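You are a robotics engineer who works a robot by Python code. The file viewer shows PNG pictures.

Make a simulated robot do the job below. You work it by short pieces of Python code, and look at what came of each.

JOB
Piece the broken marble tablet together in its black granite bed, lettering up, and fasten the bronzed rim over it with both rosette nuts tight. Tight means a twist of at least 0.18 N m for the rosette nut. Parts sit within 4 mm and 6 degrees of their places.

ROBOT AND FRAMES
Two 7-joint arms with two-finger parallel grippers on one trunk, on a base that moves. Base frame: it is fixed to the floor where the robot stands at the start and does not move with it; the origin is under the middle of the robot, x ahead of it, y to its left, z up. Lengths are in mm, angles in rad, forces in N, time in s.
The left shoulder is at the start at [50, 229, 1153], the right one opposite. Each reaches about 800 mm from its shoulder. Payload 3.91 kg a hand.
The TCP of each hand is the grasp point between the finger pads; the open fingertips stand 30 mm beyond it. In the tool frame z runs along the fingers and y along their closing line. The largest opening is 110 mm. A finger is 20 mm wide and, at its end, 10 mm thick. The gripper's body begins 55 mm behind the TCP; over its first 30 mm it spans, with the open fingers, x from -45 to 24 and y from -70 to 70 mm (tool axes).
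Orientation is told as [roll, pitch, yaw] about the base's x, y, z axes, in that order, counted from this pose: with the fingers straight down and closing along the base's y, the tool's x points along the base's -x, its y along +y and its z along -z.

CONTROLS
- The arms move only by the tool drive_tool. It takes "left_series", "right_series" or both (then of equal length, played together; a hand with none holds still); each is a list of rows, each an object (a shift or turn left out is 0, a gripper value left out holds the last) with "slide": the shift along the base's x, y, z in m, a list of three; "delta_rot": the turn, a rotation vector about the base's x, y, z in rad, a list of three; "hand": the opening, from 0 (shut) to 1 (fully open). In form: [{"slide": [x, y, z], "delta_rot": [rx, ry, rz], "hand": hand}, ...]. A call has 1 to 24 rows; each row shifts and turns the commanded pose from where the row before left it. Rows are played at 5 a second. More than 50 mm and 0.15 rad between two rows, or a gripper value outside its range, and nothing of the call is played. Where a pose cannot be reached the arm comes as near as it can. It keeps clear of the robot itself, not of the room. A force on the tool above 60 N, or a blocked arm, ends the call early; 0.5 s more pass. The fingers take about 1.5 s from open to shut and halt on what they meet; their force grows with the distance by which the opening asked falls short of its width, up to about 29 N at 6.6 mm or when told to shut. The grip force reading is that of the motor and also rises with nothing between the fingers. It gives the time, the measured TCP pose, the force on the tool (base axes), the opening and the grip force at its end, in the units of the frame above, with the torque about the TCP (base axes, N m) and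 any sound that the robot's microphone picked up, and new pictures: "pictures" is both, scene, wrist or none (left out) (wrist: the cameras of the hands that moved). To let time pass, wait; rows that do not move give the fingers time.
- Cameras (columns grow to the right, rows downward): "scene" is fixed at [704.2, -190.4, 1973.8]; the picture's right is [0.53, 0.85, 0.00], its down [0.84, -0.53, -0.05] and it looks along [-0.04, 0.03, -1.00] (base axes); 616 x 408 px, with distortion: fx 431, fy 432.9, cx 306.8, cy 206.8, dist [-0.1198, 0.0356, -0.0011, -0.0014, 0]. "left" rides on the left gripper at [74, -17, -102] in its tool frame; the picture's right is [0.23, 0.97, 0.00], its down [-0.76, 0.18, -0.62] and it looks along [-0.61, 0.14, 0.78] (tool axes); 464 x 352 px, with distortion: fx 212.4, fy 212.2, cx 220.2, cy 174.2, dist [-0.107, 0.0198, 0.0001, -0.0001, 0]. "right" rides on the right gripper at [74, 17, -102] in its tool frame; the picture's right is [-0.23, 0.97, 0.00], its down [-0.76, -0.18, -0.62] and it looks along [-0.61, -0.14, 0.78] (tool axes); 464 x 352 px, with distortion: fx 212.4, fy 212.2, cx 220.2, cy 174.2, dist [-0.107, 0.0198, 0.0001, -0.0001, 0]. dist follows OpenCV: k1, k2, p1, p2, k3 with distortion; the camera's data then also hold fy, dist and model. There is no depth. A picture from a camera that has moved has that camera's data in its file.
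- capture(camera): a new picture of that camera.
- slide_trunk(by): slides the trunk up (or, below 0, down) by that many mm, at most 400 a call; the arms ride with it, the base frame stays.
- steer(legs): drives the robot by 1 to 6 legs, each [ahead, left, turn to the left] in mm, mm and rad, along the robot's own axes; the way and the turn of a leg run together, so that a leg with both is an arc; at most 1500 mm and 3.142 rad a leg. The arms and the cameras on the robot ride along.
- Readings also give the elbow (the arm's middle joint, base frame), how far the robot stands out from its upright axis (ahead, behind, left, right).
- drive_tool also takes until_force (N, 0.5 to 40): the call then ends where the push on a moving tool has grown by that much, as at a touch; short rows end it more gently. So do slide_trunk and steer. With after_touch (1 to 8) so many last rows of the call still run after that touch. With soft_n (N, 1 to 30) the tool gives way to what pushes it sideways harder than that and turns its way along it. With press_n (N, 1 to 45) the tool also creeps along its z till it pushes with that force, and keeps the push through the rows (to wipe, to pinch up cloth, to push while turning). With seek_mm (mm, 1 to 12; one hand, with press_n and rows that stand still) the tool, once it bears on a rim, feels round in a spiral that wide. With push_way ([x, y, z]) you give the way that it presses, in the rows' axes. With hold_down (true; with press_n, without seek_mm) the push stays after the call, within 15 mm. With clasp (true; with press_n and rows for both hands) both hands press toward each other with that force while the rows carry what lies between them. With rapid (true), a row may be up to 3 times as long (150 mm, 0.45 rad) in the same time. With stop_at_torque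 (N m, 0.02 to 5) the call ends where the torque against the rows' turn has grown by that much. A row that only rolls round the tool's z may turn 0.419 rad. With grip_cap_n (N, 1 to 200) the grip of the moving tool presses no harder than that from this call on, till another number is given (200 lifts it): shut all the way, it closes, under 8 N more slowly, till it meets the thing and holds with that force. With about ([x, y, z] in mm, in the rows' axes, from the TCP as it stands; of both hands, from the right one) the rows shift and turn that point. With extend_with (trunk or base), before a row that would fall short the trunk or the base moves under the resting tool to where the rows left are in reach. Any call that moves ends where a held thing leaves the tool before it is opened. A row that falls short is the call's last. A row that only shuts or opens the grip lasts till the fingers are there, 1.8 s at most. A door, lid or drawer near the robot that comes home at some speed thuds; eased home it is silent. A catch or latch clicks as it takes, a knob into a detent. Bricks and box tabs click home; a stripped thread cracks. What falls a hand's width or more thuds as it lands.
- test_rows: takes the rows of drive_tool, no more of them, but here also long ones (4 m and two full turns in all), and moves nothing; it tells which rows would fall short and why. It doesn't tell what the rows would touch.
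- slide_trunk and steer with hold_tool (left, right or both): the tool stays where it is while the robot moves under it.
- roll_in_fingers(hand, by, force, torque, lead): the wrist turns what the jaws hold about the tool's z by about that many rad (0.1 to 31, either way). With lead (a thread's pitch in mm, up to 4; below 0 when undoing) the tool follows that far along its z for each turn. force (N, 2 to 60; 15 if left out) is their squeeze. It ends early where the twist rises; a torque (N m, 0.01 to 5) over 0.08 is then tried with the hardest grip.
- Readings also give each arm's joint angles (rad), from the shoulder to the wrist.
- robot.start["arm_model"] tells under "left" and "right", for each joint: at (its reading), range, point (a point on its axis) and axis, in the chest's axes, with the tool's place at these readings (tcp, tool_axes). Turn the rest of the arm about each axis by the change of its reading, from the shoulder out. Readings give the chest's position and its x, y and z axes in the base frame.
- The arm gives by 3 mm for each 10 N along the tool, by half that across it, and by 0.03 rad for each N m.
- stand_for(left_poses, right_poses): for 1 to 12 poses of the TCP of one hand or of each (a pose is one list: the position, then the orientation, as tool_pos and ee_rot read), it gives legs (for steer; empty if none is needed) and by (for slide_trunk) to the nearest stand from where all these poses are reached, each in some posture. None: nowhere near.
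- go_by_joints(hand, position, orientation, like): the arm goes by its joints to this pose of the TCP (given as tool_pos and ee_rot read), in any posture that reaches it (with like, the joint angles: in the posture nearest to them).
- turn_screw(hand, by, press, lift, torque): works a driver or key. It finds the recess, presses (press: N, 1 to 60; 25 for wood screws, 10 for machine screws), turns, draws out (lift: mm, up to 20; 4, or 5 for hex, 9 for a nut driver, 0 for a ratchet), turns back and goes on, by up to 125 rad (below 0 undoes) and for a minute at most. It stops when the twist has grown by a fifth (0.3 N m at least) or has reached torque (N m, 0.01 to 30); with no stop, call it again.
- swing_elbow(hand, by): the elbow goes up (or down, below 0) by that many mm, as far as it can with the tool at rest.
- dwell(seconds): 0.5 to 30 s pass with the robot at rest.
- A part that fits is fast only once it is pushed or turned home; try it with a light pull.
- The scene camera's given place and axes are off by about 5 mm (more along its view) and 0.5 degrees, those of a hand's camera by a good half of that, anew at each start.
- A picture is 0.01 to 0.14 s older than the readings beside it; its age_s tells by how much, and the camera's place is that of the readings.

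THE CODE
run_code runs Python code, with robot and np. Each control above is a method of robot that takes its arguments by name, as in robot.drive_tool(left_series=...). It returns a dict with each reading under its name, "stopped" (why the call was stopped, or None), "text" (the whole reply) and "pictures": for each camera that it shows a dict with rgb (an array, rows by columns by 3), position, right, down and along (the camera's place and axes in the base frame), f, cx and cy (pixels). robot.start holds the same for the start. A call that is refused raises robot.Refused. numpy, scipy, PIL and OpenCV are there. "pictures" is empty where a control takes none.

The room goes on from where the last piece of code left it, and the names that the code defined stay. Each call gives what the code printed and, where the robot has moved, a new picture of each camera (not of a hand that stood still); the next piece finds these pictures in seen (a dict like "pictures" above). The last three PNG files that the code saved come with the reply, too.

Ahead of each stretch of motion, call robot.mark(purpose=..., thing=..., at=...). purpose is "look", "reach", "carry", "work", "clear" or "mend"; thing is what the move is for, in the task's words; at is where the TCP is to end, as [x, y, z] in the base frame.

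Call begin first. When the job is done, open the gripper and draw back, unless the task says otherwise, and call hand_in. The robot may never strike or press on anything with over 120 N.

Request:
begin()

```text
The code runs in /workdir/runs/start0.
t: 0.0
left_tool_pos: [471.3, 98.9, 1065.1]
left_ee_rot: [0.001, 0.001, -0.001]
left_contact_force: [-0.4, -0.4, 0.0]
left_ft_torque: [0.0, 0.01, -0.01]
left_grip_width: 110.1
left_grasp_force: 0.0
left_joint angles: [1.953, 0.483, -1.761, 1.607, -1.234, 1.553, -2.053]
left_elbow: [315.5, 356.8, 1256.5]
right_tool_pos: [389.1, -251.6, 1116.6]
right_ee_rot: [0.0, 0.002, -0.001]
right_contact_force: [-0.1, 0.1, 0.8]
right_ft_torque: [0.03, -0.01, 0.03]
right_grip_width: 109.9
right_grasp_force: 0.0
right_joint angles: [-0.389, 2.4, 0.579, 1.96, -0.85, 1.332, -2.436]
right_elbow: [154.8, -428.7, 1367.2]
trunk travel left (down, up): [-373.0, 130.0]
robot x, y, heading: [-0.0, 1.0, -0.001]
stands out: [516.0, 295.0, 421.0, 504.0]
chest position: [0.1, -0.4, 1152.7]
chest axes: [[1.0, 0.0, 0.0], [0.0, 1.0, 0.0], [0.0, 0.0, 1.0]]
at 0 s; pictures: scene, right, left
```

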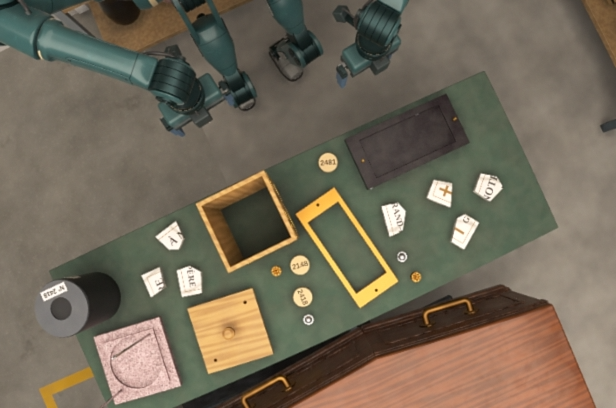

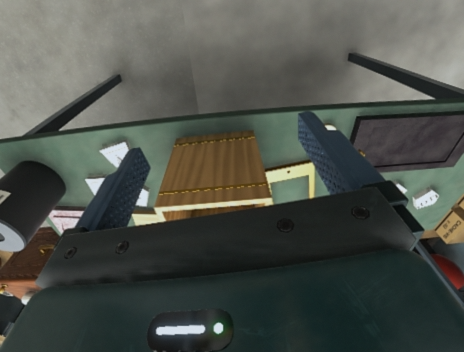

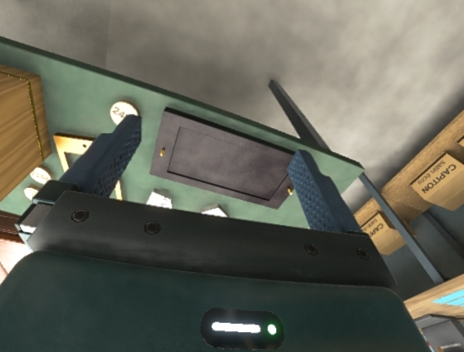

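```python
import cv2, json
from PIL import Image
S=robot.start
print(S.keys())
for k,p in S['pictures'].items():
    print(k,{a:(b if a!='rgb' else b.shape) for a,b in p.items()})
print(json.dumps(S['arm_model'],default=str)[:3000])
sc=S['pictures']['scene']['rgb']
def crop(img,x0,y0,x1,y1,s,name):
    Image.fromarray(img[y0:y1,x0:x1]).resize(((x1-x0)*s,(y1-y0)*s),Image.BICUBIC).save(name)
crop(sc,280,70,560,330,4,'a.png')
crop(sc,20,160,340,408,4,'b.png')
```

```text
dict_keys(['stopped', 'text', 't', 'left_tool_pos', 'left_ee_rot', 'left_contact_force', 'left_ft_torque', 'left_grip_width', 'left_grasp_force', 'left_joint angles', 'left_elbow', 'right_tool_pos', 'right_ee_rot', 'right_contact_force', 'right_ft_torque', 'right_grip_width', 'right_grasp_force', 'right_joint angles', 'right_elbow', 'trunk travel left (down, up)', 'robot x, y, heading', 'stands out', 'chest position', 'chest axes', 'pictures', 'arm_model'])
scene {'position': array([ 704.2, -190.4, 1973.8]), 'right': array([0.5333, 0.846 , 0.    ]), 'down': array([ 0.8448, -0.5325, -0.0523]), 'along': array([-0.0442,  0.0279, -0.9986]), 'f': 431.0, 'cx': 306.8, 'cy': 206.8, 'fy': 432.9, 'dist': array([-0.1198,  0.0356, -0.0011, -0.0014,  0.    ]), 'model': 'radial', 'age_s': 0.019, 'rgb': (408, 616, 3)}
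right {'position': array([ 313.5, -232.8, 1220.3]), 'right': array([ 2.281e-01,  9.737e-01, -5.000e-04]), 'down': array([ 0.7624, -0.1784,  0.6221]), 'along': array([ 0.6056, -0.1423, -0.783 ]), 'f': 212.4, 'cx': 220.2, 'cy': 174.2, 'fy': 212.2, 'dist': array([-1.07e-01,  1.98e-02,  1.00e-04, -1.00e-04,  0.00e+00]), 'model': 'radial', 'age_s': 0.041, 'rgb': (352, 464, 3)}
left {'position': array([ 397.3,   81.7, 1169.9]), 'right': array([-0.2278,  0.9737,  0.    ]), 'down': array([0.761 , 0.178 , 0.6239]), 'along': array([ 0.6075,  0.1421, -0.7815]), 'f': 212.4, 'cx': 220.2, 'cy': 174.2, 'fy': 212.2, 'dist': array([-1.07e-01,  1.98e-02,  1.00e-04, -1.00e-04,  0.00e+00]), 'model': 'radial', 'age_s': 0.019, 'rgb': (352, 464, 3)}
{"left": {"at": [1.95302, 0.48346, -1.76104, 1.60745, -1.23465, 1.55352, -2.05286], "range": [[-1.15192, 2.96706], [-0.40143, 2.56563], [-2.56563, 2.56563], [0.03491, 2.51327], [-2.86234, 2.86234], [-2.00713, 2.00713], [-3.00197, 3.00197]], "point": [[50.0, 164.6, 0.0], [50.0, 229.0, 0.0], [126.4, 272.2, 30.7], [314.5, 355.7, 102.3], [375.8, 279.3, 107.2], [470.4, 98.6, 103.7], [470.4, 98.6, 48.7]], "axis": [[0.0, -1.0, 0.0], [-0.373, 0.0, 0.9278], [-0.8215, -0.4648, -0.3303], [0.2848, 0.1674, -0.9439], [-0.4636, 0.8859, 0.0172], [0.886, 0.4636, 0.0], [0.0, 0.0, 1.0]], "slides": [false, false, false, false, false, false, false], "tcp": [470.4, 98.6, -86.3], "tool_axes": [[-1.0, -0.0001, 0.0], [-0.0001, 1.0, 0.0], [0.0, 0.0, -1.0]]}, "right": {"at": [-0.38938, 2.40053, 0.58015, 1.96035, -0.85032, 1.33238, -2.43578], "range": [[-1.15192, 2.96706], [-0.40143, 2.56563], [-2.56563, 2.56563], [0.03491, 2.51327], [-2.86234, 2.86234], [-2.00713, 2.00713], [-3.00197, 3.00197]], "point": [[50.0, -164.6, 0.0], [50.0, -229.0, 0.0], [76.0, -291.8, 63.5], [155.1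, -430.2, 212.1], [238.2, -379.1, 202.2], [389.0, -250.5, 154.1], [389.0, -250.5, 99.1]], "axis": [[0.0, -1.0, 0.0], [-0.9252, 0.0, 0.3795], [0.28, -0.6751, 0.6825], [-0.2928, 0.617, 0.7304], [0.7394, 0.6305, -0.2361], [-0.6488, 0.761, 0.0002], [-0.0001, 0.0002, -1.0]], "slides": [false, false, false, false, false, false, false], "tcp": [389.0, -250.4, -35.9], "tool_axes": [[-1.0, -0.0002, 0.0001], [-0.0002, 1.0, 0.0002], [-0.0001, 0.0002, -1.0]]}}
at 0 s; pictures: a.png, b.png
```

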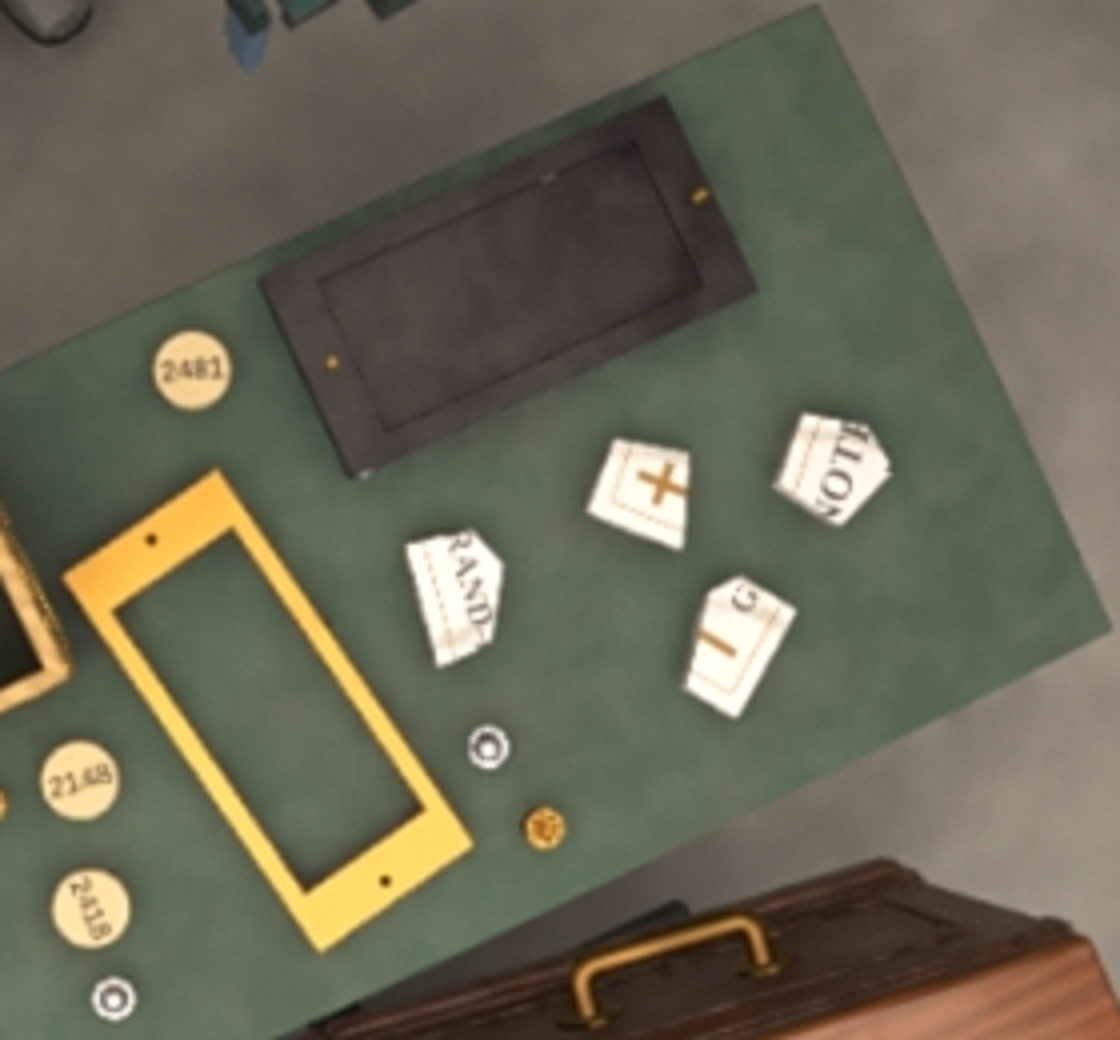

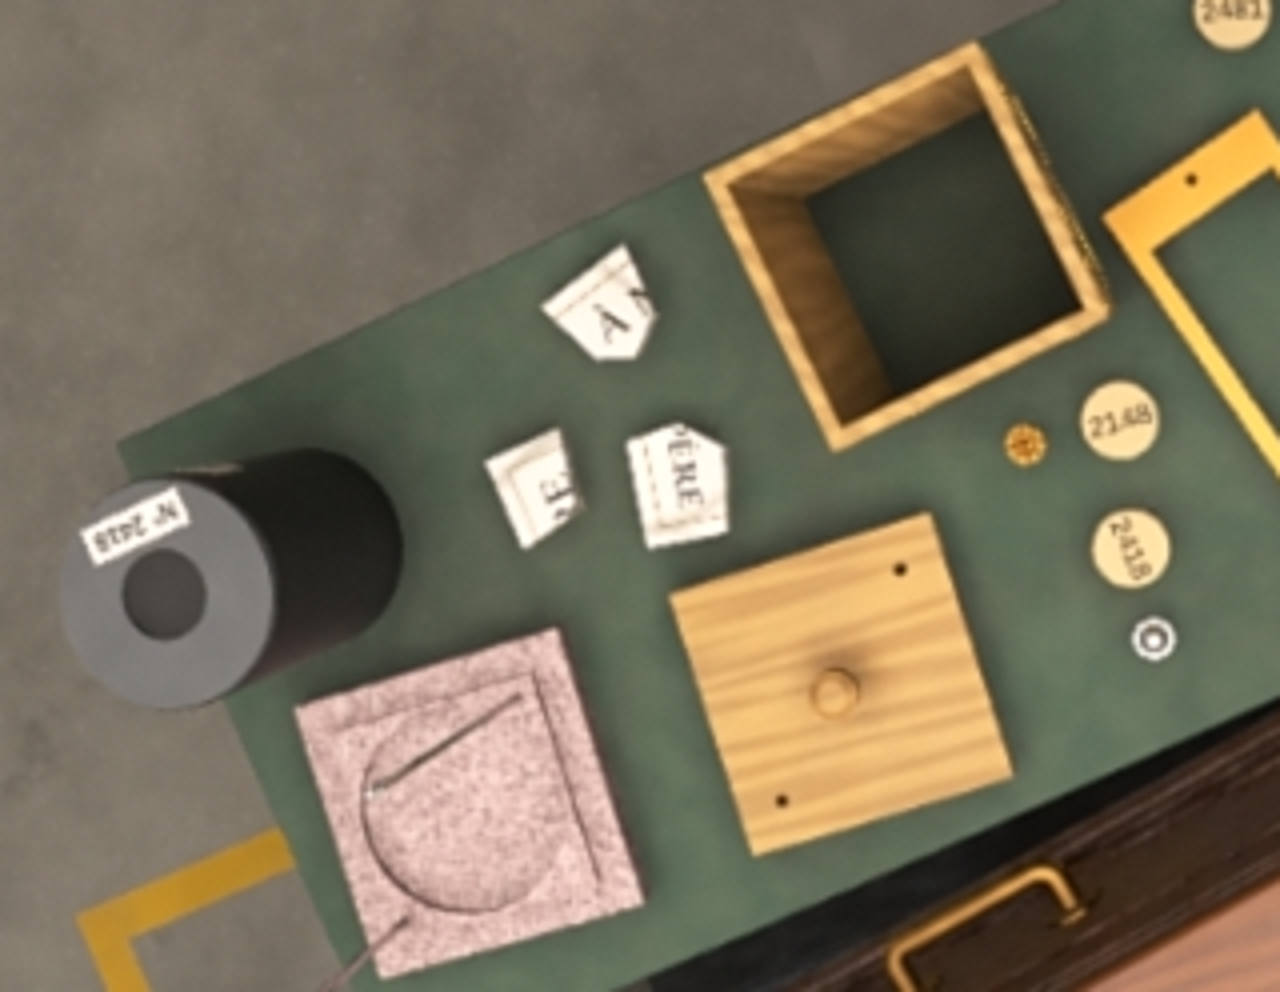

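```python
def avg(cam,n=12):
    acc=None
    for i in range(n):
        r=robot.capture(camera=cam)
        p=r['pictures'][cam]
        acc=p['rgb'].astype(float) if acc is None else acc+p['rgb']
    q=dict(p); q['rgb']=np.clip(acc/n+.5,0,255).astype(np.uint8); q['f32']=(acc/n).astype(np.float32)
    return q
import time
t0=time.time()
P0={c:avg(c,10) for c in ['scene','left','right']}
print(time.time()-t0)
r=robot.capture(camera='scene'); print(r['text'])
def K(p): return np.array([[p['f'],0,p['cx']],[0,p['fy'],p['cy']],[0,0,1.]])
def Rm(p):
    R=np.array([p['right'],p['down'],p['along']],float)
    u,s,vt=np.linalg.svd(R); return u@vt
def proj(p,X):
    X=np.atleast_2d(np.array(X,float)); c=(X-p['position'])@Rm(p).T
    x=c[:,0]/c[:,2]; y=c[:,1]/c[:,2]; k1,k2,p1,p2,k3=p['dist']; r2=x*x+y*y
    d=1+k1*r2+k2*r2*r2+k3*r2**3
    xd=x*d+2*p1*x*y+p2*(r2+2*x*x); yd=y*d+p1*(r2+2*y*y)+2*p2*x*y
    return np.stack([p['f']*xd+p['cx'],p['fy']*yd+p['cy']],1)
def ray(p,uv):
    uv=np.atleast_2d(np.array(uv,float))
    n=cv2.undistortPointsIter(uv.reshape(-1,1,2),K(p),np.array(p['dist'],float),None,None,(3,50,1e-9)).reshape(-1,2)
    d=np.c_[n,np.ones(len(n))]@Rm(p); return d/np.linalg.norm(d,axis=1)[:,None]
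def onz(p,uv,z):
    d=ray(p,uv); t=(z-p['position'][2])/d[:,2]; return p['position']+d*t[:,None]
def tri(obs):
    A=np.zeros((3,3));b=np.zeros(3)
    for p,uv in obs:
        d=ray(p,uv)[0];M=np.eye(3)-np.outer(d,d);A+=M;b+=M@p['position']
    X=np.linalg.solve(A,b); return X,[np.round(proj(p,X)[0]-uv,1) for p,uv in obs]
crop(P0['left']['rgb'],40,80,330,240,5,'a.png')
crop(P0['right']['rgb'],230,90,464,230,6,'b.png')
crop(P0['scene']['rgb'],330,80,520,260,6,'c.png')
```

```text
11.72514533996582
taken
at 0 s; pictures: a.png, b.png, c.png
```

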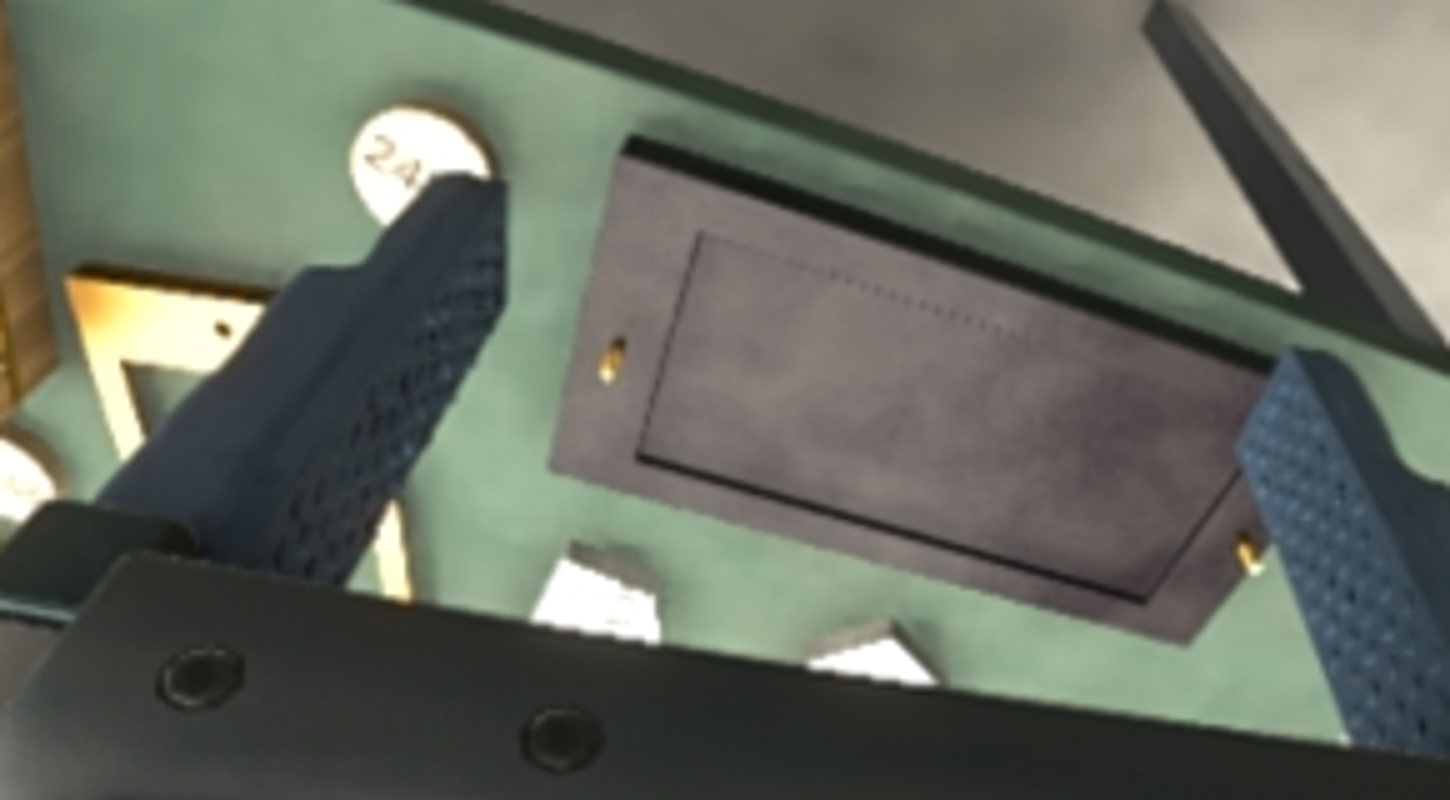

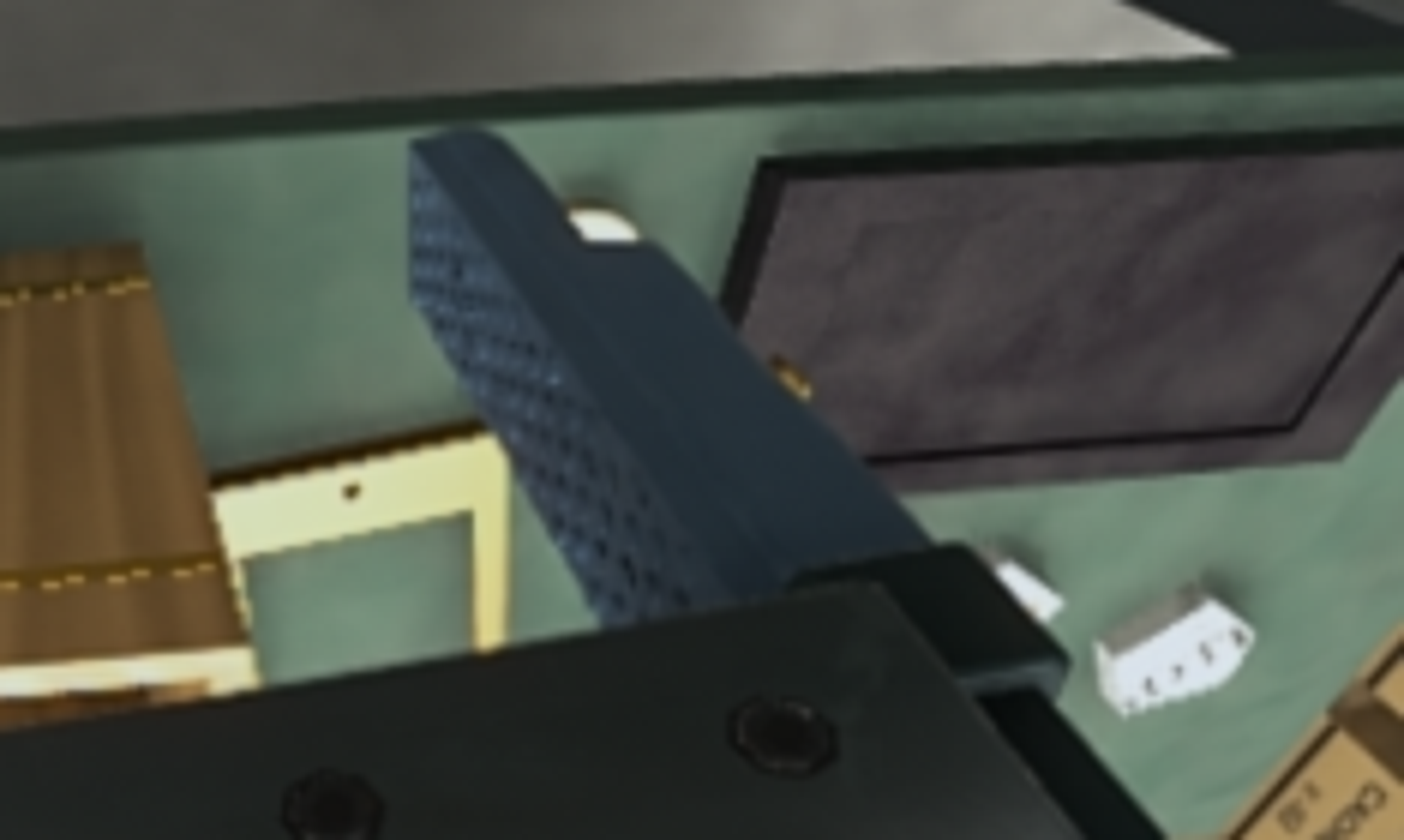

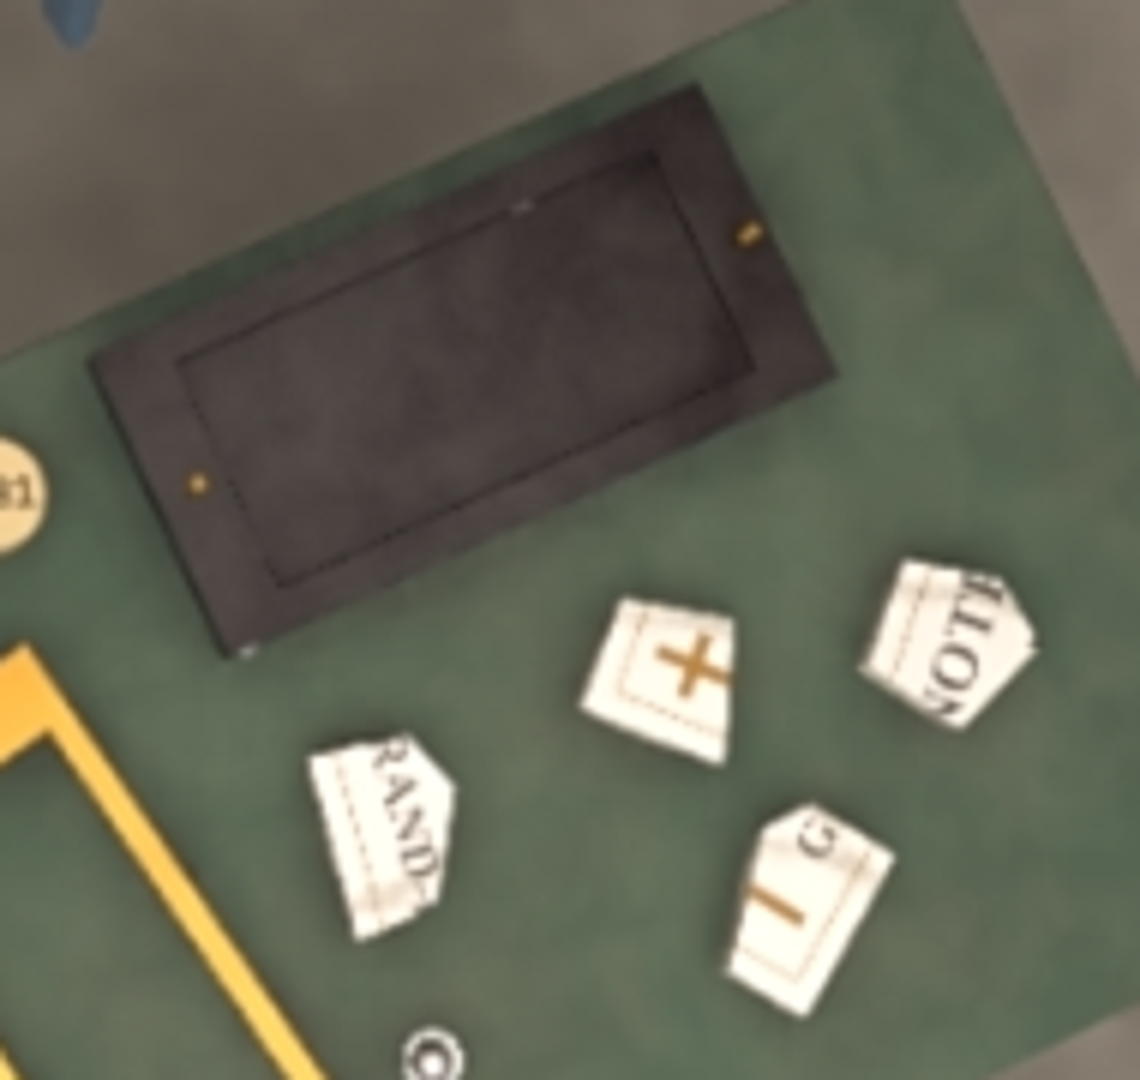

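```python
def un(x,y,x0,y0,s): return np.array([x0+(x+.5)/s-.5,y0+(y+.5)/s-.5])
L=lambda x,y:(P0['left'],un(x,y,40,80,5))
Rr=lambda x,y:(P0['right'],un(x,y,230,90,6))
Sc=lambda x,y:(P0['scene'],un(x,y,330,80,6))
Sa=lambda x,y:(P0['scene'],un(x,y,280,70,4))
np.set_printoptions(precision=2,suppress=True,linewidth=150)
for n,o in dict(bedNR=[L(622,154),Rr(782,181),Sc(93,355)],bedFR=[L(549,468),Sc(234,657)],bedFL=[L(1187,646),Rr(1343,459),Sc(838,375)],
  inFL=[L(1146,603),Rr(1297,430),Sc(754,369)],inFR=[L(636,460),Sc(280,587)],inNR=[L(701,232),Sc(177,363)],
  studRtop=[L(608,374),Rr(803,391),Sc(200,483)],studLtop=[L(1254,566),Sc(756,230)],hole=[L(223,329),Rr(351,491),Sa(152,540)],
  rimc=[L(67,277),Rr(212,492),Sa(63,577)]).items():
    print(n,*tri(o))
    if len(o)==3: print('   LR',*tri(o[:2]))
```

```text
bedNR [553.6   21.38 814.91] [array([ 2.1, -1.1]), array([2.5, 0.7]), array([-2. ,  1.9])]
   LR [555.61  17.88 811.28] [array([ 0.4, -1.3]), array([-0.1,  1.1])]
bedFR [699.75   3.13 824.24] [array([1.8, 1.2]), array([-1.7,  0.2])]
bedFL [744.44 311.57 815.54] [array([ 1.6, -0.7]), array([1.5, 0.6]), array([-1.3,  1.9])]
   LR [744.62 307.82 815.49] [array([ 0.2, -0.9]), array([0.1, 0.9])]
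inFL [720.91 279.77 815.44] [array([ 1.5, -0.7]), array([1.4, 0.5]), array([-1.2,  1.7])]
   LR [721.62 276.94 814.86] [array([ 0.2, -0.8]), array([0.1, 0.8])]
inFR [685.1   38.3  825.66] [array([1.4, 0.9]), array([-1.3,  0.3])]
inNR [575.46  53.19 827.96] [array([1.7, 1.3]), array([-1.3,  0.2])]
studRtop [629.54  27.13 840.46] [array([ 1.9, -0.9]), array([1.9, 0.9]), array([-1.9,  1.5])]
   LR [630.68  24.02 838.66] [array([ 0.4, -1.3]), array([0.1, 1.1])]
studLtop [667.49 305.27 842.83] [array([2.3, 0.6]), array([-1.3,  1.3])]
hole [ 663.28 -136.76  810.9 ] [array([ 1.2, -1. ]), array([2.3, 0.7]), array([-2.1,  1.3])]
   LR [ 666.66 -141.28  806.39] [array([ 0.3, -1.1]), array([0.1, 1. ])]
rimc [ 650.77 -197.41  812.24] [array([ 1.6, -0.9]), array([0.8, 1.4]), array([-1.3,  0.1])]
   LR [ 649.29 -198.97  813.1 ] [array([ 0.4, -1.5]), array([0.1, 1.3])]
at 0 s; pictures: none, as the robot has not moved
```

```python
def ortho(p,z,x0,x1,y0,y1,s,grid=None,img=None):
    # picture: up = +x, left = +y
    W=int(round((y1-y0)*s));H=int(round((x1-x0)*s))
    jj,ii=np.meshgrid(np.arange(W),np.arange(H))
    X=np.stack([x1-(ii+.5)/s,y1-(jj+.5)/s,np.full(ii.shape,z,float)],-1).reshape(-1,3)
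    uv=proj(p,X).reshape(H,W,2).astype(np.float32)
    c=(X-p['position'])@Rm(p).T
    bad=((c[:,2]<=1)|((c[:,0]**2+c[:,1]**2)>4*c[:,2]**2)).reshape(H,W); uv[bad]=-10
    im=cv2.remap(p['rgb'] if img is None else img,uv[...,0],uv[...,1],cv2.INTER_CUBIC)
    if grid:
        for x in np.arange(np.ceil(x0/grid)*grid,x1,grid):
            i=int((x1-x)*s); cv2.line(im,(0,i),(12,i),(0,255,255),1); cv2.putText(im,str(int(x)),(14,i+4),0,.4,(0,255,255),1)
            for y in np.arange(np.ceil(y0/grid)*grid,y1,grid):
                cv2.drawMarker(im,(int((y1-y)*s),i),(0,255,255),cv2.MARKER_CROSS,5,1)
        for y in np.arange(np.ceil(y0/grid)*grid,y1,grid):
            j=int((y1-y)*s); cv2.line(im,(j,0),(j,12),(0,255,255),1); cv2.putText(im,str(int(y)),(j-12,24),0,.4,(0,255,255),1)
    return im
Image.fromarray(ortho(P0['scene'],820,400,1100,-900,520,1.1,100)).save('a.png')
Image.fromarray(ortho(P0['scene'],820,730,960,0,370,4,50)).save('b.png')
Image.fromarray(ortho(P0['scene'],820,480,700,-690,-470,4.5,50)).save('c.png')
```

```text
at 0 s; pictures: a.png, b.png, c.png
```

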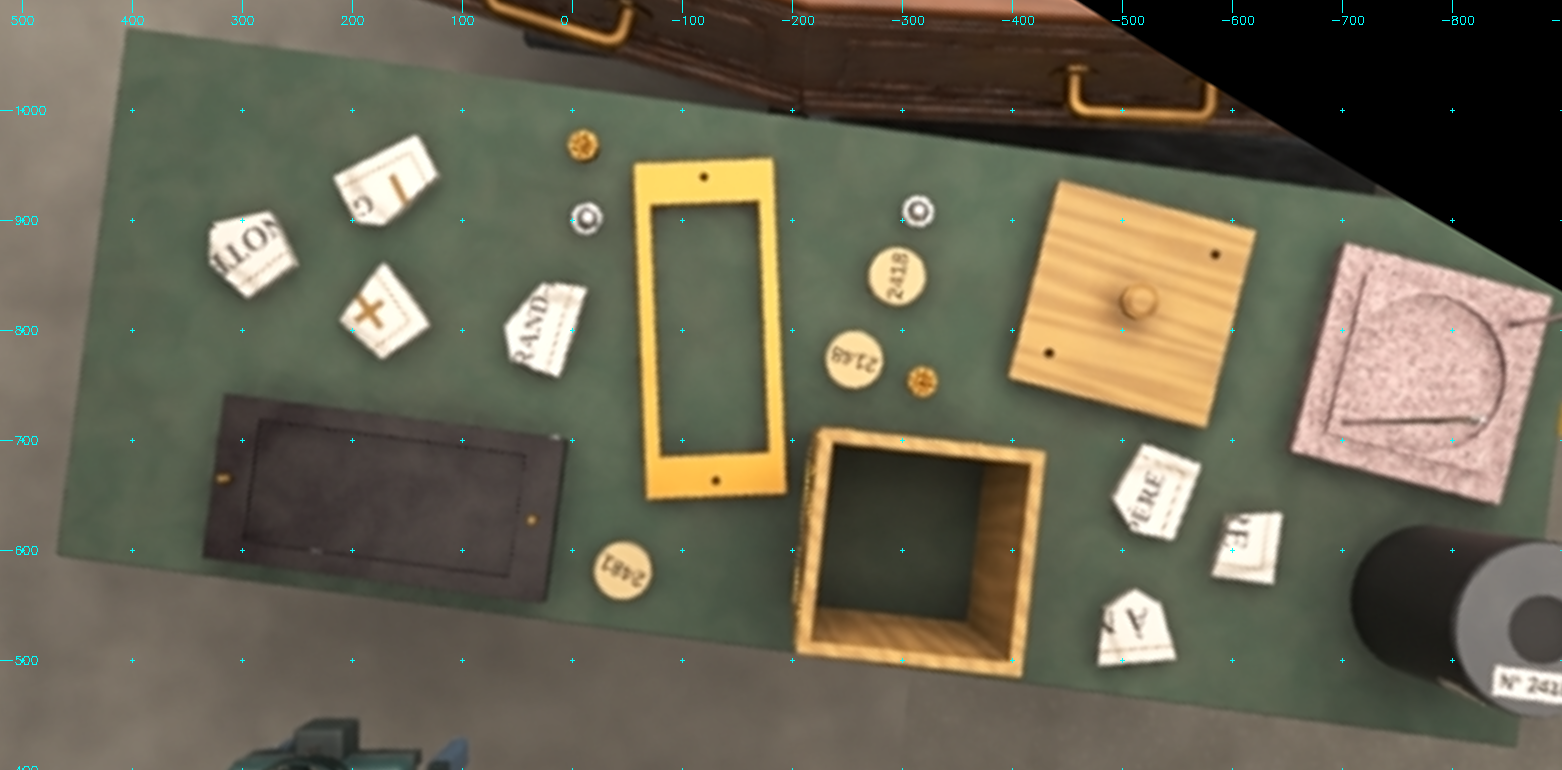

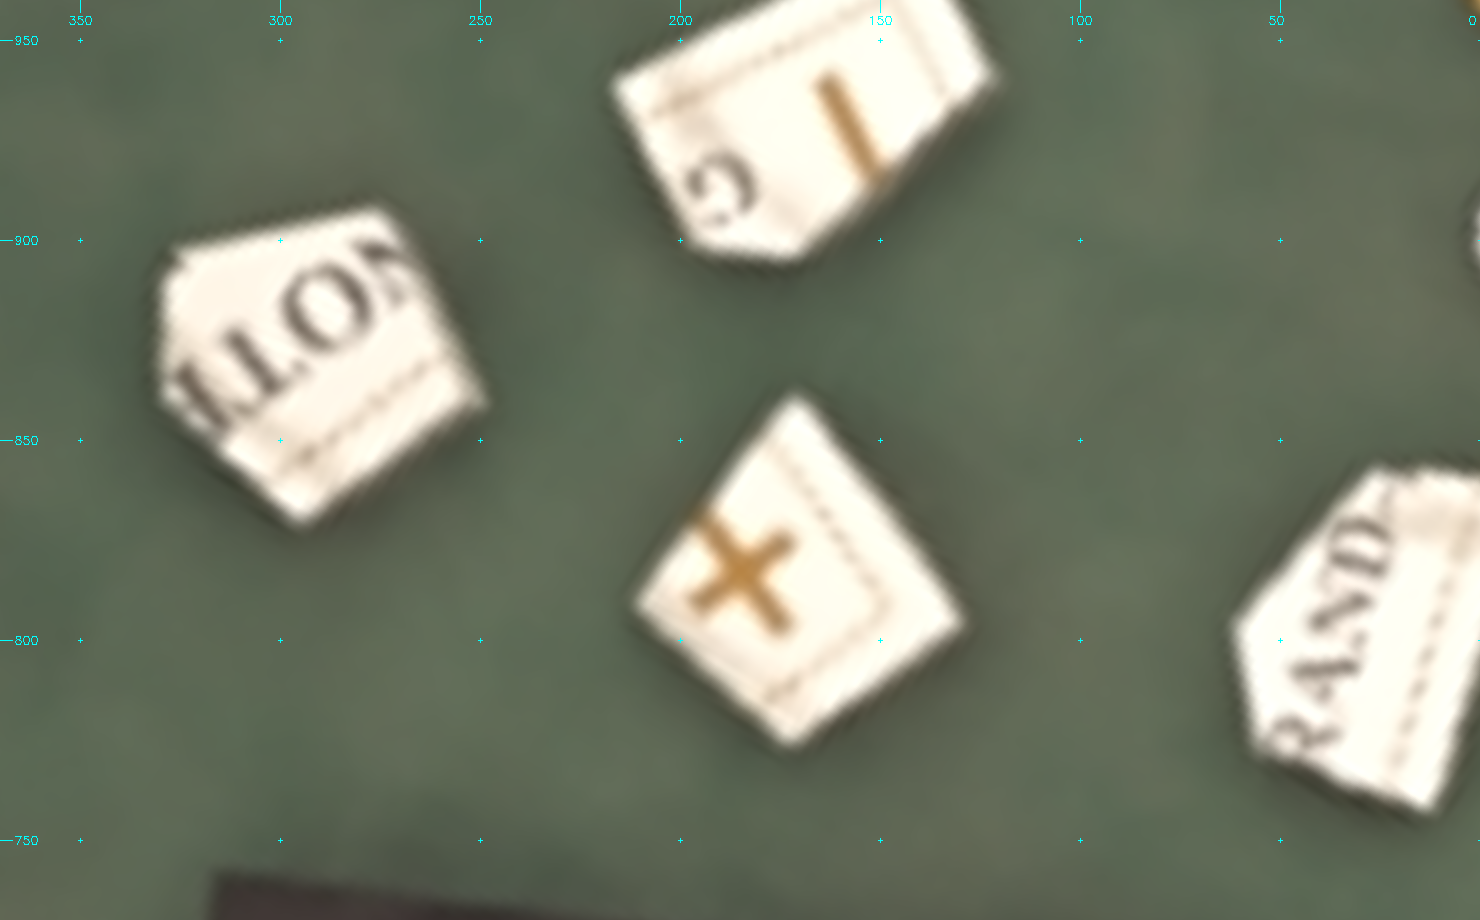

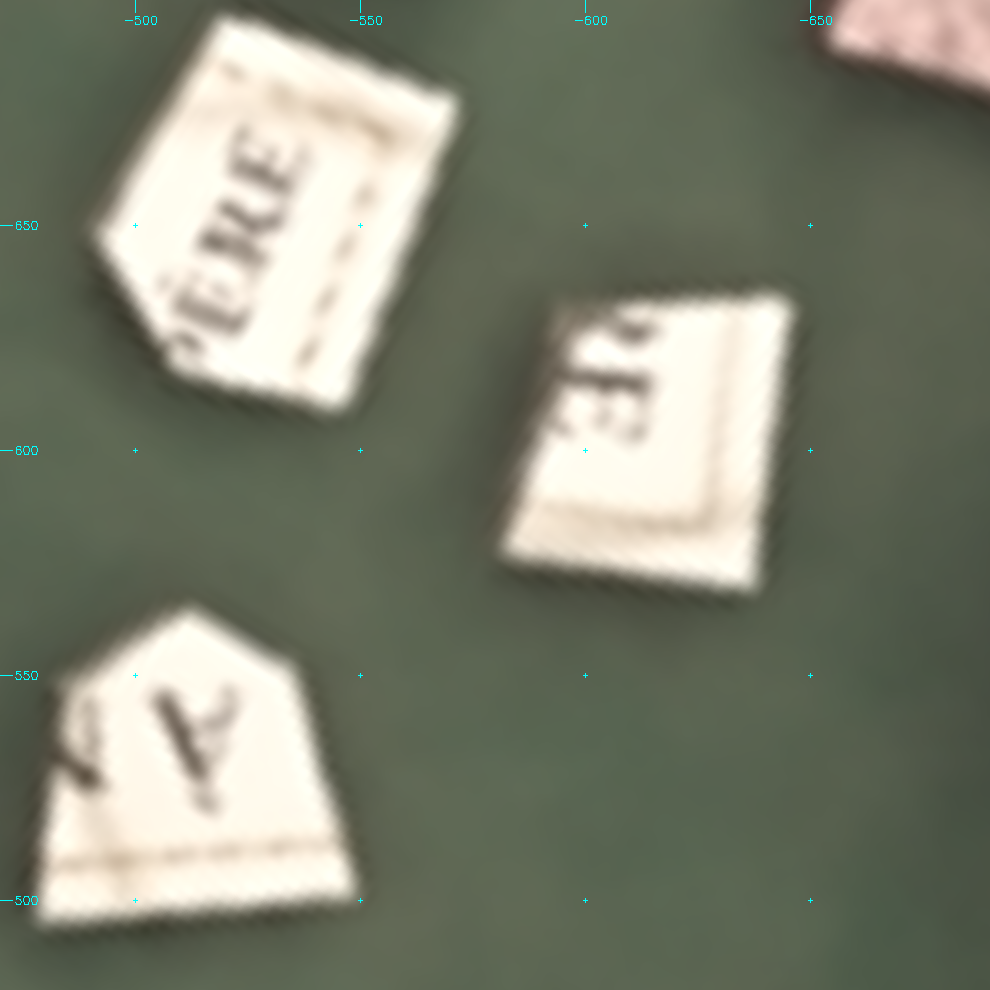

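```python
crop(P0['scene']['rgb'],100,0,420,150,4,'a.png')
crop(P0['right']['rgb'],0,30,464,290,3,'b.png')
crop(P0['left']['rgb'],0,0,464,352,3,'c.png')
for uv in [(245,105),(290,75),(315,55)]:
    print(uv,onz(P0['scene'],uv,0),onz(P0['scene'],uv,100),onz(P0['scene'],uv,500))
print('legs',onz(P0['right'],[(119,77),(350,56)],0),onz(P0['left'],[(272,82)],0))
print(robot.stand_for(left_poses=[[968,-10,835,0,0,0],[935,170,840,0,0,0],[650,166,860,0,0,0]]))
print(robot.stand_for(left_poses=[[968,-10,835,0,0,0],[935,170,840,0,0,0],[650,166,860,0,0,0]],right_poses=[[600,-615,840,0,0,0],[670,200,860,0,0,1.5]]))
print(robot.stand_for(left_poses=[[935,170,840,0,0,0],[650,166,860,0,0,0]],right_poses=[[968,-10,835,0,0,0],[600,-615,840,0,0,0],[670,200,860,0,0,1.5]]))
```

```text
(245, 105) [[  60.85 -126.55    0.  ]] [[  93.45 -129.79  100.  ]] [[ 223.82 -142.73  500.  ]]
(290, 75) [[ 51.38 127.94   0.  ]] [[ 84.45 111.81 100.  ]] [[216.75  47.3  500.  ]]
(315, 55) [[ 31.28 280.18  -0.  ]] [[ 65.37 256.34 100.  ]] [[201.74 160.97 500.  ]]
legs [[ 454.65 -845.62    0.  ]
 [ 627.66  407.07    0.  ]] [[629.75 420.14   0.  ]]
{'stopped': None, 'text': 'legs: [[300.0, -75.0, 0.0], [0.0, 0.0, -1.047]]\nby: 0.0', 'legs': [[300.0, -75.0, 0.0], [0.0, 0.0, -1.047]], 'by': 0.0, 'pictures': {}}
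{'stopped': None, 'text': 'legs: [[375.0, 75.0, 0.0], [0.0, 0.0, -0.262]]\nby: -200.0', 'legs': [[375.0, 75.0, 0.0], [0.0, 0.0, -0.262]], 'by': -200.0, 'pictures': {}}
{'stopped': None, 'text': 'legs: [[375.0, 75.0, 0.0]]\nby: -100.0', 'legs': [[375.0, 75.0, 0.0]], 'by': -100.0, 'pictures': {}}
at 0 s; pictures: scene, a.png, b.png, c.png
```

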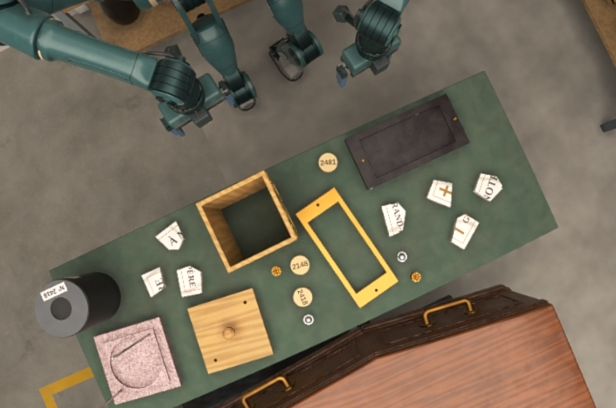

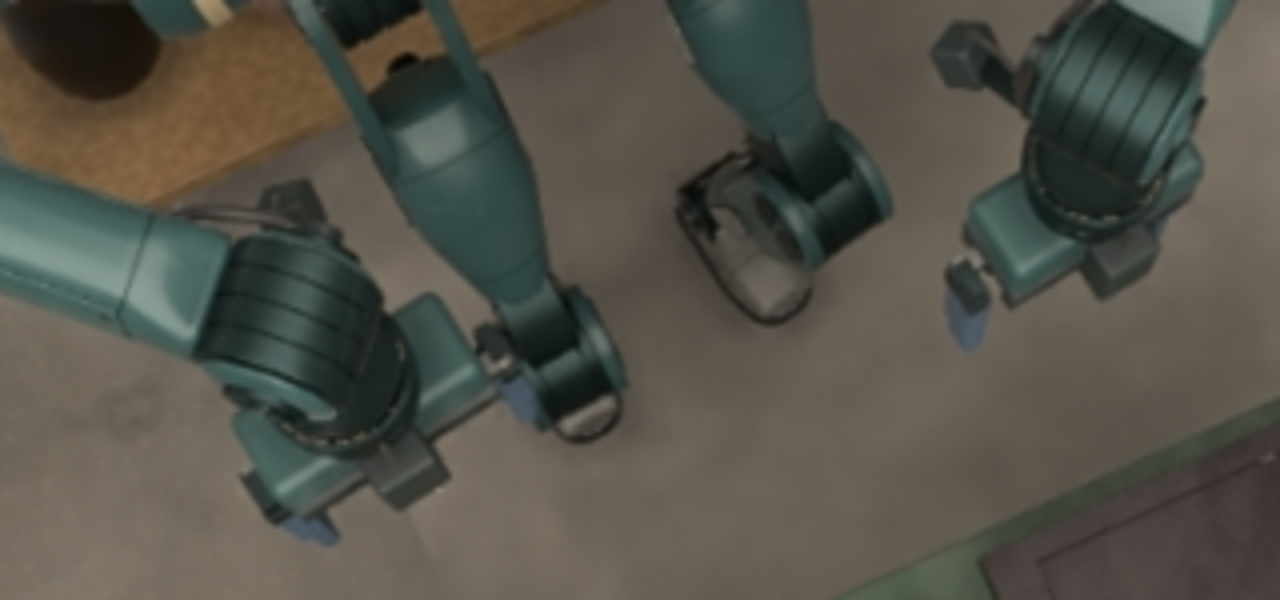

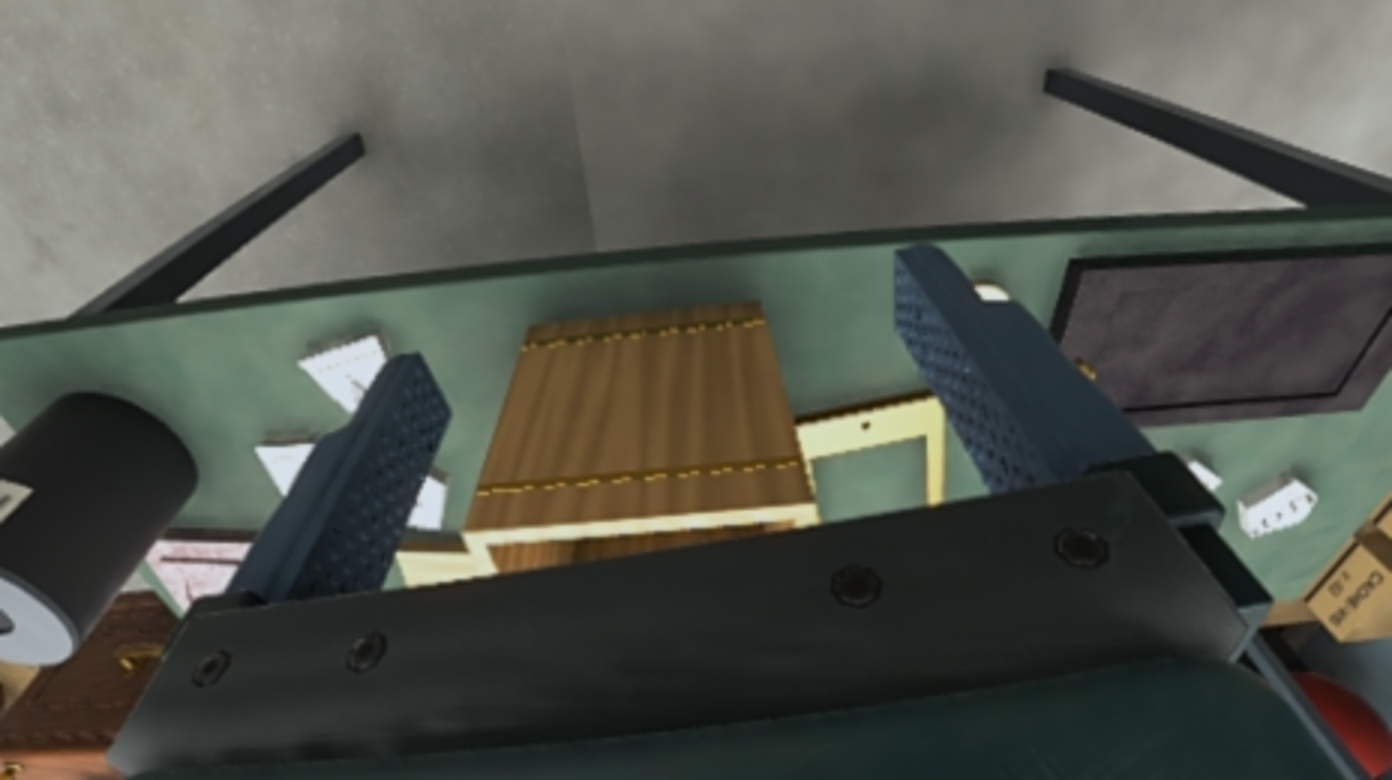

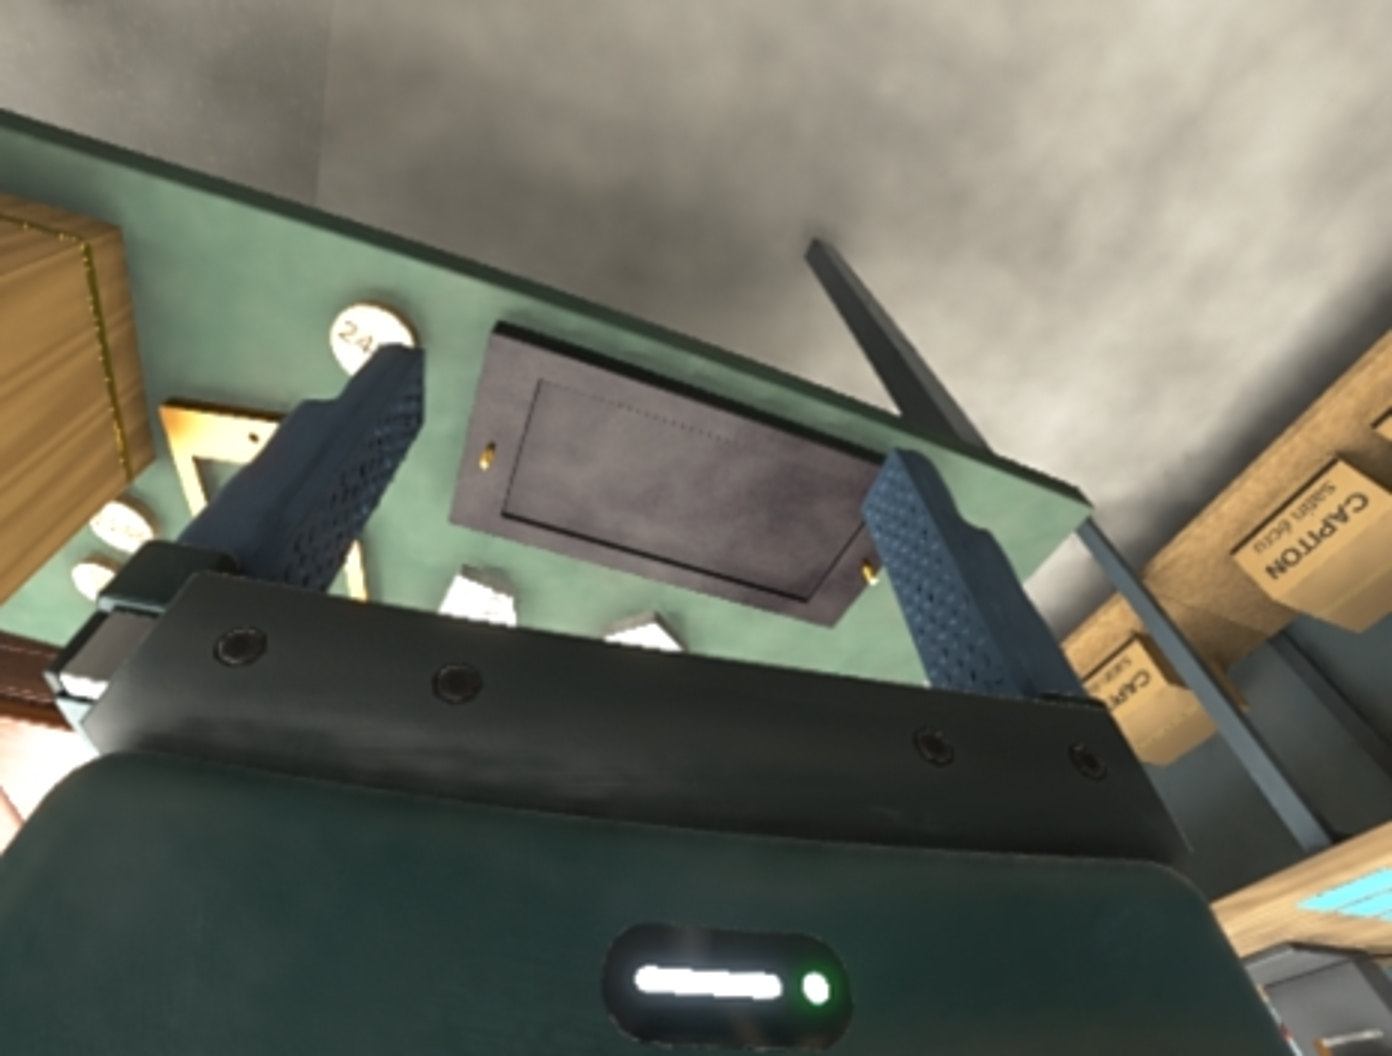

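```python
R3=lambda x,y:(P0['right'],un(x,y,0,30,3))
Sb=lambda x,y:(P0['scene'],un(x,y,20,160,4))
print('box top',tri([R3(463,531),Sb(703,175)]),tri([R3(818,503),Sb(978,41)]))
print('A corners',tri([R3(299,363),Sb(541,305)]),tri([R3(378,335),Sb(624,243)]))
print('RE corner',tri([R3(255,445),Sb(484,462)]))
print('urn label corner',tri([R3(33,488),Sb(191,520)]))
from scipy.ndimage import map_coordinates
from scipy.optimize import least_squares
def pb(x,y): return (960-y/4,370-x/4)
def pc(x,y): return (700-y/4.5,-470-x/4.5)
def pa(x,y): return (1100-y/1.1,520-x/1.1)
# vertices, CCW seen from above; 
V0=dict(
 cross=[pb(965,622),pb(795,392),pb(633,603),pb(790,750)],   # TL, left-bottom, right-bottom, top-right
 G=[pa(418,135),pb(610,82),pb(695,250),pb(795,262),pb(1000,75)], # BL, bottom right, ...
 NOTR=[pb(487,402),pb(382,205),pb(167,250),pb(157,400),pb(300,528)],
 RAND=[pb(1432,815),pa(587,287),pb(1378,465),pb(1230,625),pb(1255,750)],
 PERE=[pc(345,413),pc(462,97),pc(222,12),pc(93,237),pc(175,375)],
 RE=[pc(797,295),pc(585,310),pc(502,553),pc(757,590)],
 A=[pc(358,895),pc(295,668),pc(190,607),pc(62,688),pc(37,925)])
def area(V):
    V=np.array(V);return .5*np.sum(V[:,0]*np.roll(V[:,1],-1)-V[:,1]*np.roll(V[:,0],-1))
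def sample(p,X,ch=None):
    uv=proj(p,X); im=p['f32'] if 'f32' in p else p['rgb'].astype(np.float32)
    g=im.mean(2) if ch is None else im@np.array(ch,np.float32)
    return map_coordinates(g,[uv[:,1],uv[:,0]],order=1,mode='nearest')
def fitpoly(p,V,z,w=6,m=5):
    V=np.array(V,float)
    for it in range(3):
        lines=[]
        for i in range(len(V)):
            a,b=V[i],V[(i+1)%len(V)];Ln=np.linalg.norm(b-a);t=(b-a)/Ln;n=np.array([t[1],-t[0]])
            ss=np.arange(m,Ln-m,1.);ds=np.arange(-w,w+.01,.2)
            X=a+ss[:,None,None]*t+ds[None,:,None]*n
            g=sample(p,np.c_[X.reshape(-1,2),np.full(X.size//2,z)]).reshape(len(ss),len(ds))
            pts=[]
            for s,row in zip(ss,g):
                hi=row.max();lo=row[-10:].mean()
                if hi<225: continue
                th=(hi+lo)/2;k=np.where(row>th)[0][-1]
                if k+1>=len(ds): continue
                pts.append((s,ds[k]+.2*(row[k]-th)/(row[k]-row[k+1])))
            pts=np.array(pts)
            c=least_squares(lambda c:c[0]+c[1]*pts[:,0]-pts[:,1],[0,0],loss='cauchy',f_scale=.3).x
            lines.append((a+c[0]*n,t+c[1]*n))
        V=np.array([lines[i][0]+lines[i][1]*np.linalg.solve(np.c_[lines[i][1],-lines[i-1][1]],lines[i-1][0]-lines[i][0])[0] for i in range(len(V))])
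    return V
VS={}
for k,V in V0.items():
    VS[k]=V=fitpoly(P0['scene'],V,820)
    e=np.roll(V,-1,0)-V
    print(k,round(area(V)),'len',np.linalg.norm(e,axis=1),'ang',np.degrees(np.arctan2(e[:,1],e[:,0])))
print(sum(area(v) for v in VS.values()))
rec=onz(P0['scene'],[Sc(177,363)[1],Sc(280,587)[1],Sc(754,369)[1],Sc(653,153)[1]],820)
print(rec,np.linalg.norm(np.roll(rec,-1,0)-rec,axis=1))
```

```text
box top (array([ 518.14, -377.2 , 1005.57]), [array([ 3.2, -0.1]), array([-2.1,  0.3])]) (array([ 539.41, -204.74, 1003.42]), [array([ 2.8, -0.7]), array([-1.4,  1.1])])
A corners (array([ 496.13, -553.66,  819.19]), [array([2.9, 0.4]), array([-2.3, -0.3])]) (array([ 490.92, -484.08,  814.37]), [array([2.7, 0.3]), array([-2.1, -0. ])])
RE corner (array([ 563.94, -646.56,  812.06]), [array([2.9, 0.3]), array([-2.6, -0.3])])
urn label corner (array([ 508.6 , -798.18,  888.46]), [array([-1.1, -0.2]), array([0.9, 0.3])])
cross 3708 len [71.55 67.05 52.74 54.41] ang [  36.68  142.56 -132.28  -54.84]
G 4390 len [85.68 46.36 25.17 66.93 41.4 ] ang [ 117.02 -152.93  -95.75  -46.86   26.77]
NOTR 4050 len [52.15 56.43 36.77 45.1  54.33] ang [  25.87  102.32 -178.83 -132.26  -53.64]
RAND 4122 len [84.9  39.17 53.83 32.3  46.1 ] ang [ -17.19   81.73  138.24 -169.53 -108.75]
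PERE 4437 len [72.66 56.21 57.26 35.01 37.97] ang [ -20.88   69.15  150.5  -149.67 -101.93]
RE 3058 len [45.52 58.02 56.1  65.46] ang [ 93.19 160.94 -97.68  -7.72]
A 3521 len [51.33 27.84 33.74 51.09 71.39] ang [ 16.05  58.46 124.83 173.82 -85.05]
27285.619927192274
[[576.11  58.25 820.  ]
 [686.26  42.73 820.  ]
 [718.69 283.46 820.  ]
 [610.28 299.21 820.  ]] [111.24 242.9  109.54 243.37]
at 0 s; pictures: none, as the robot has not moved
```

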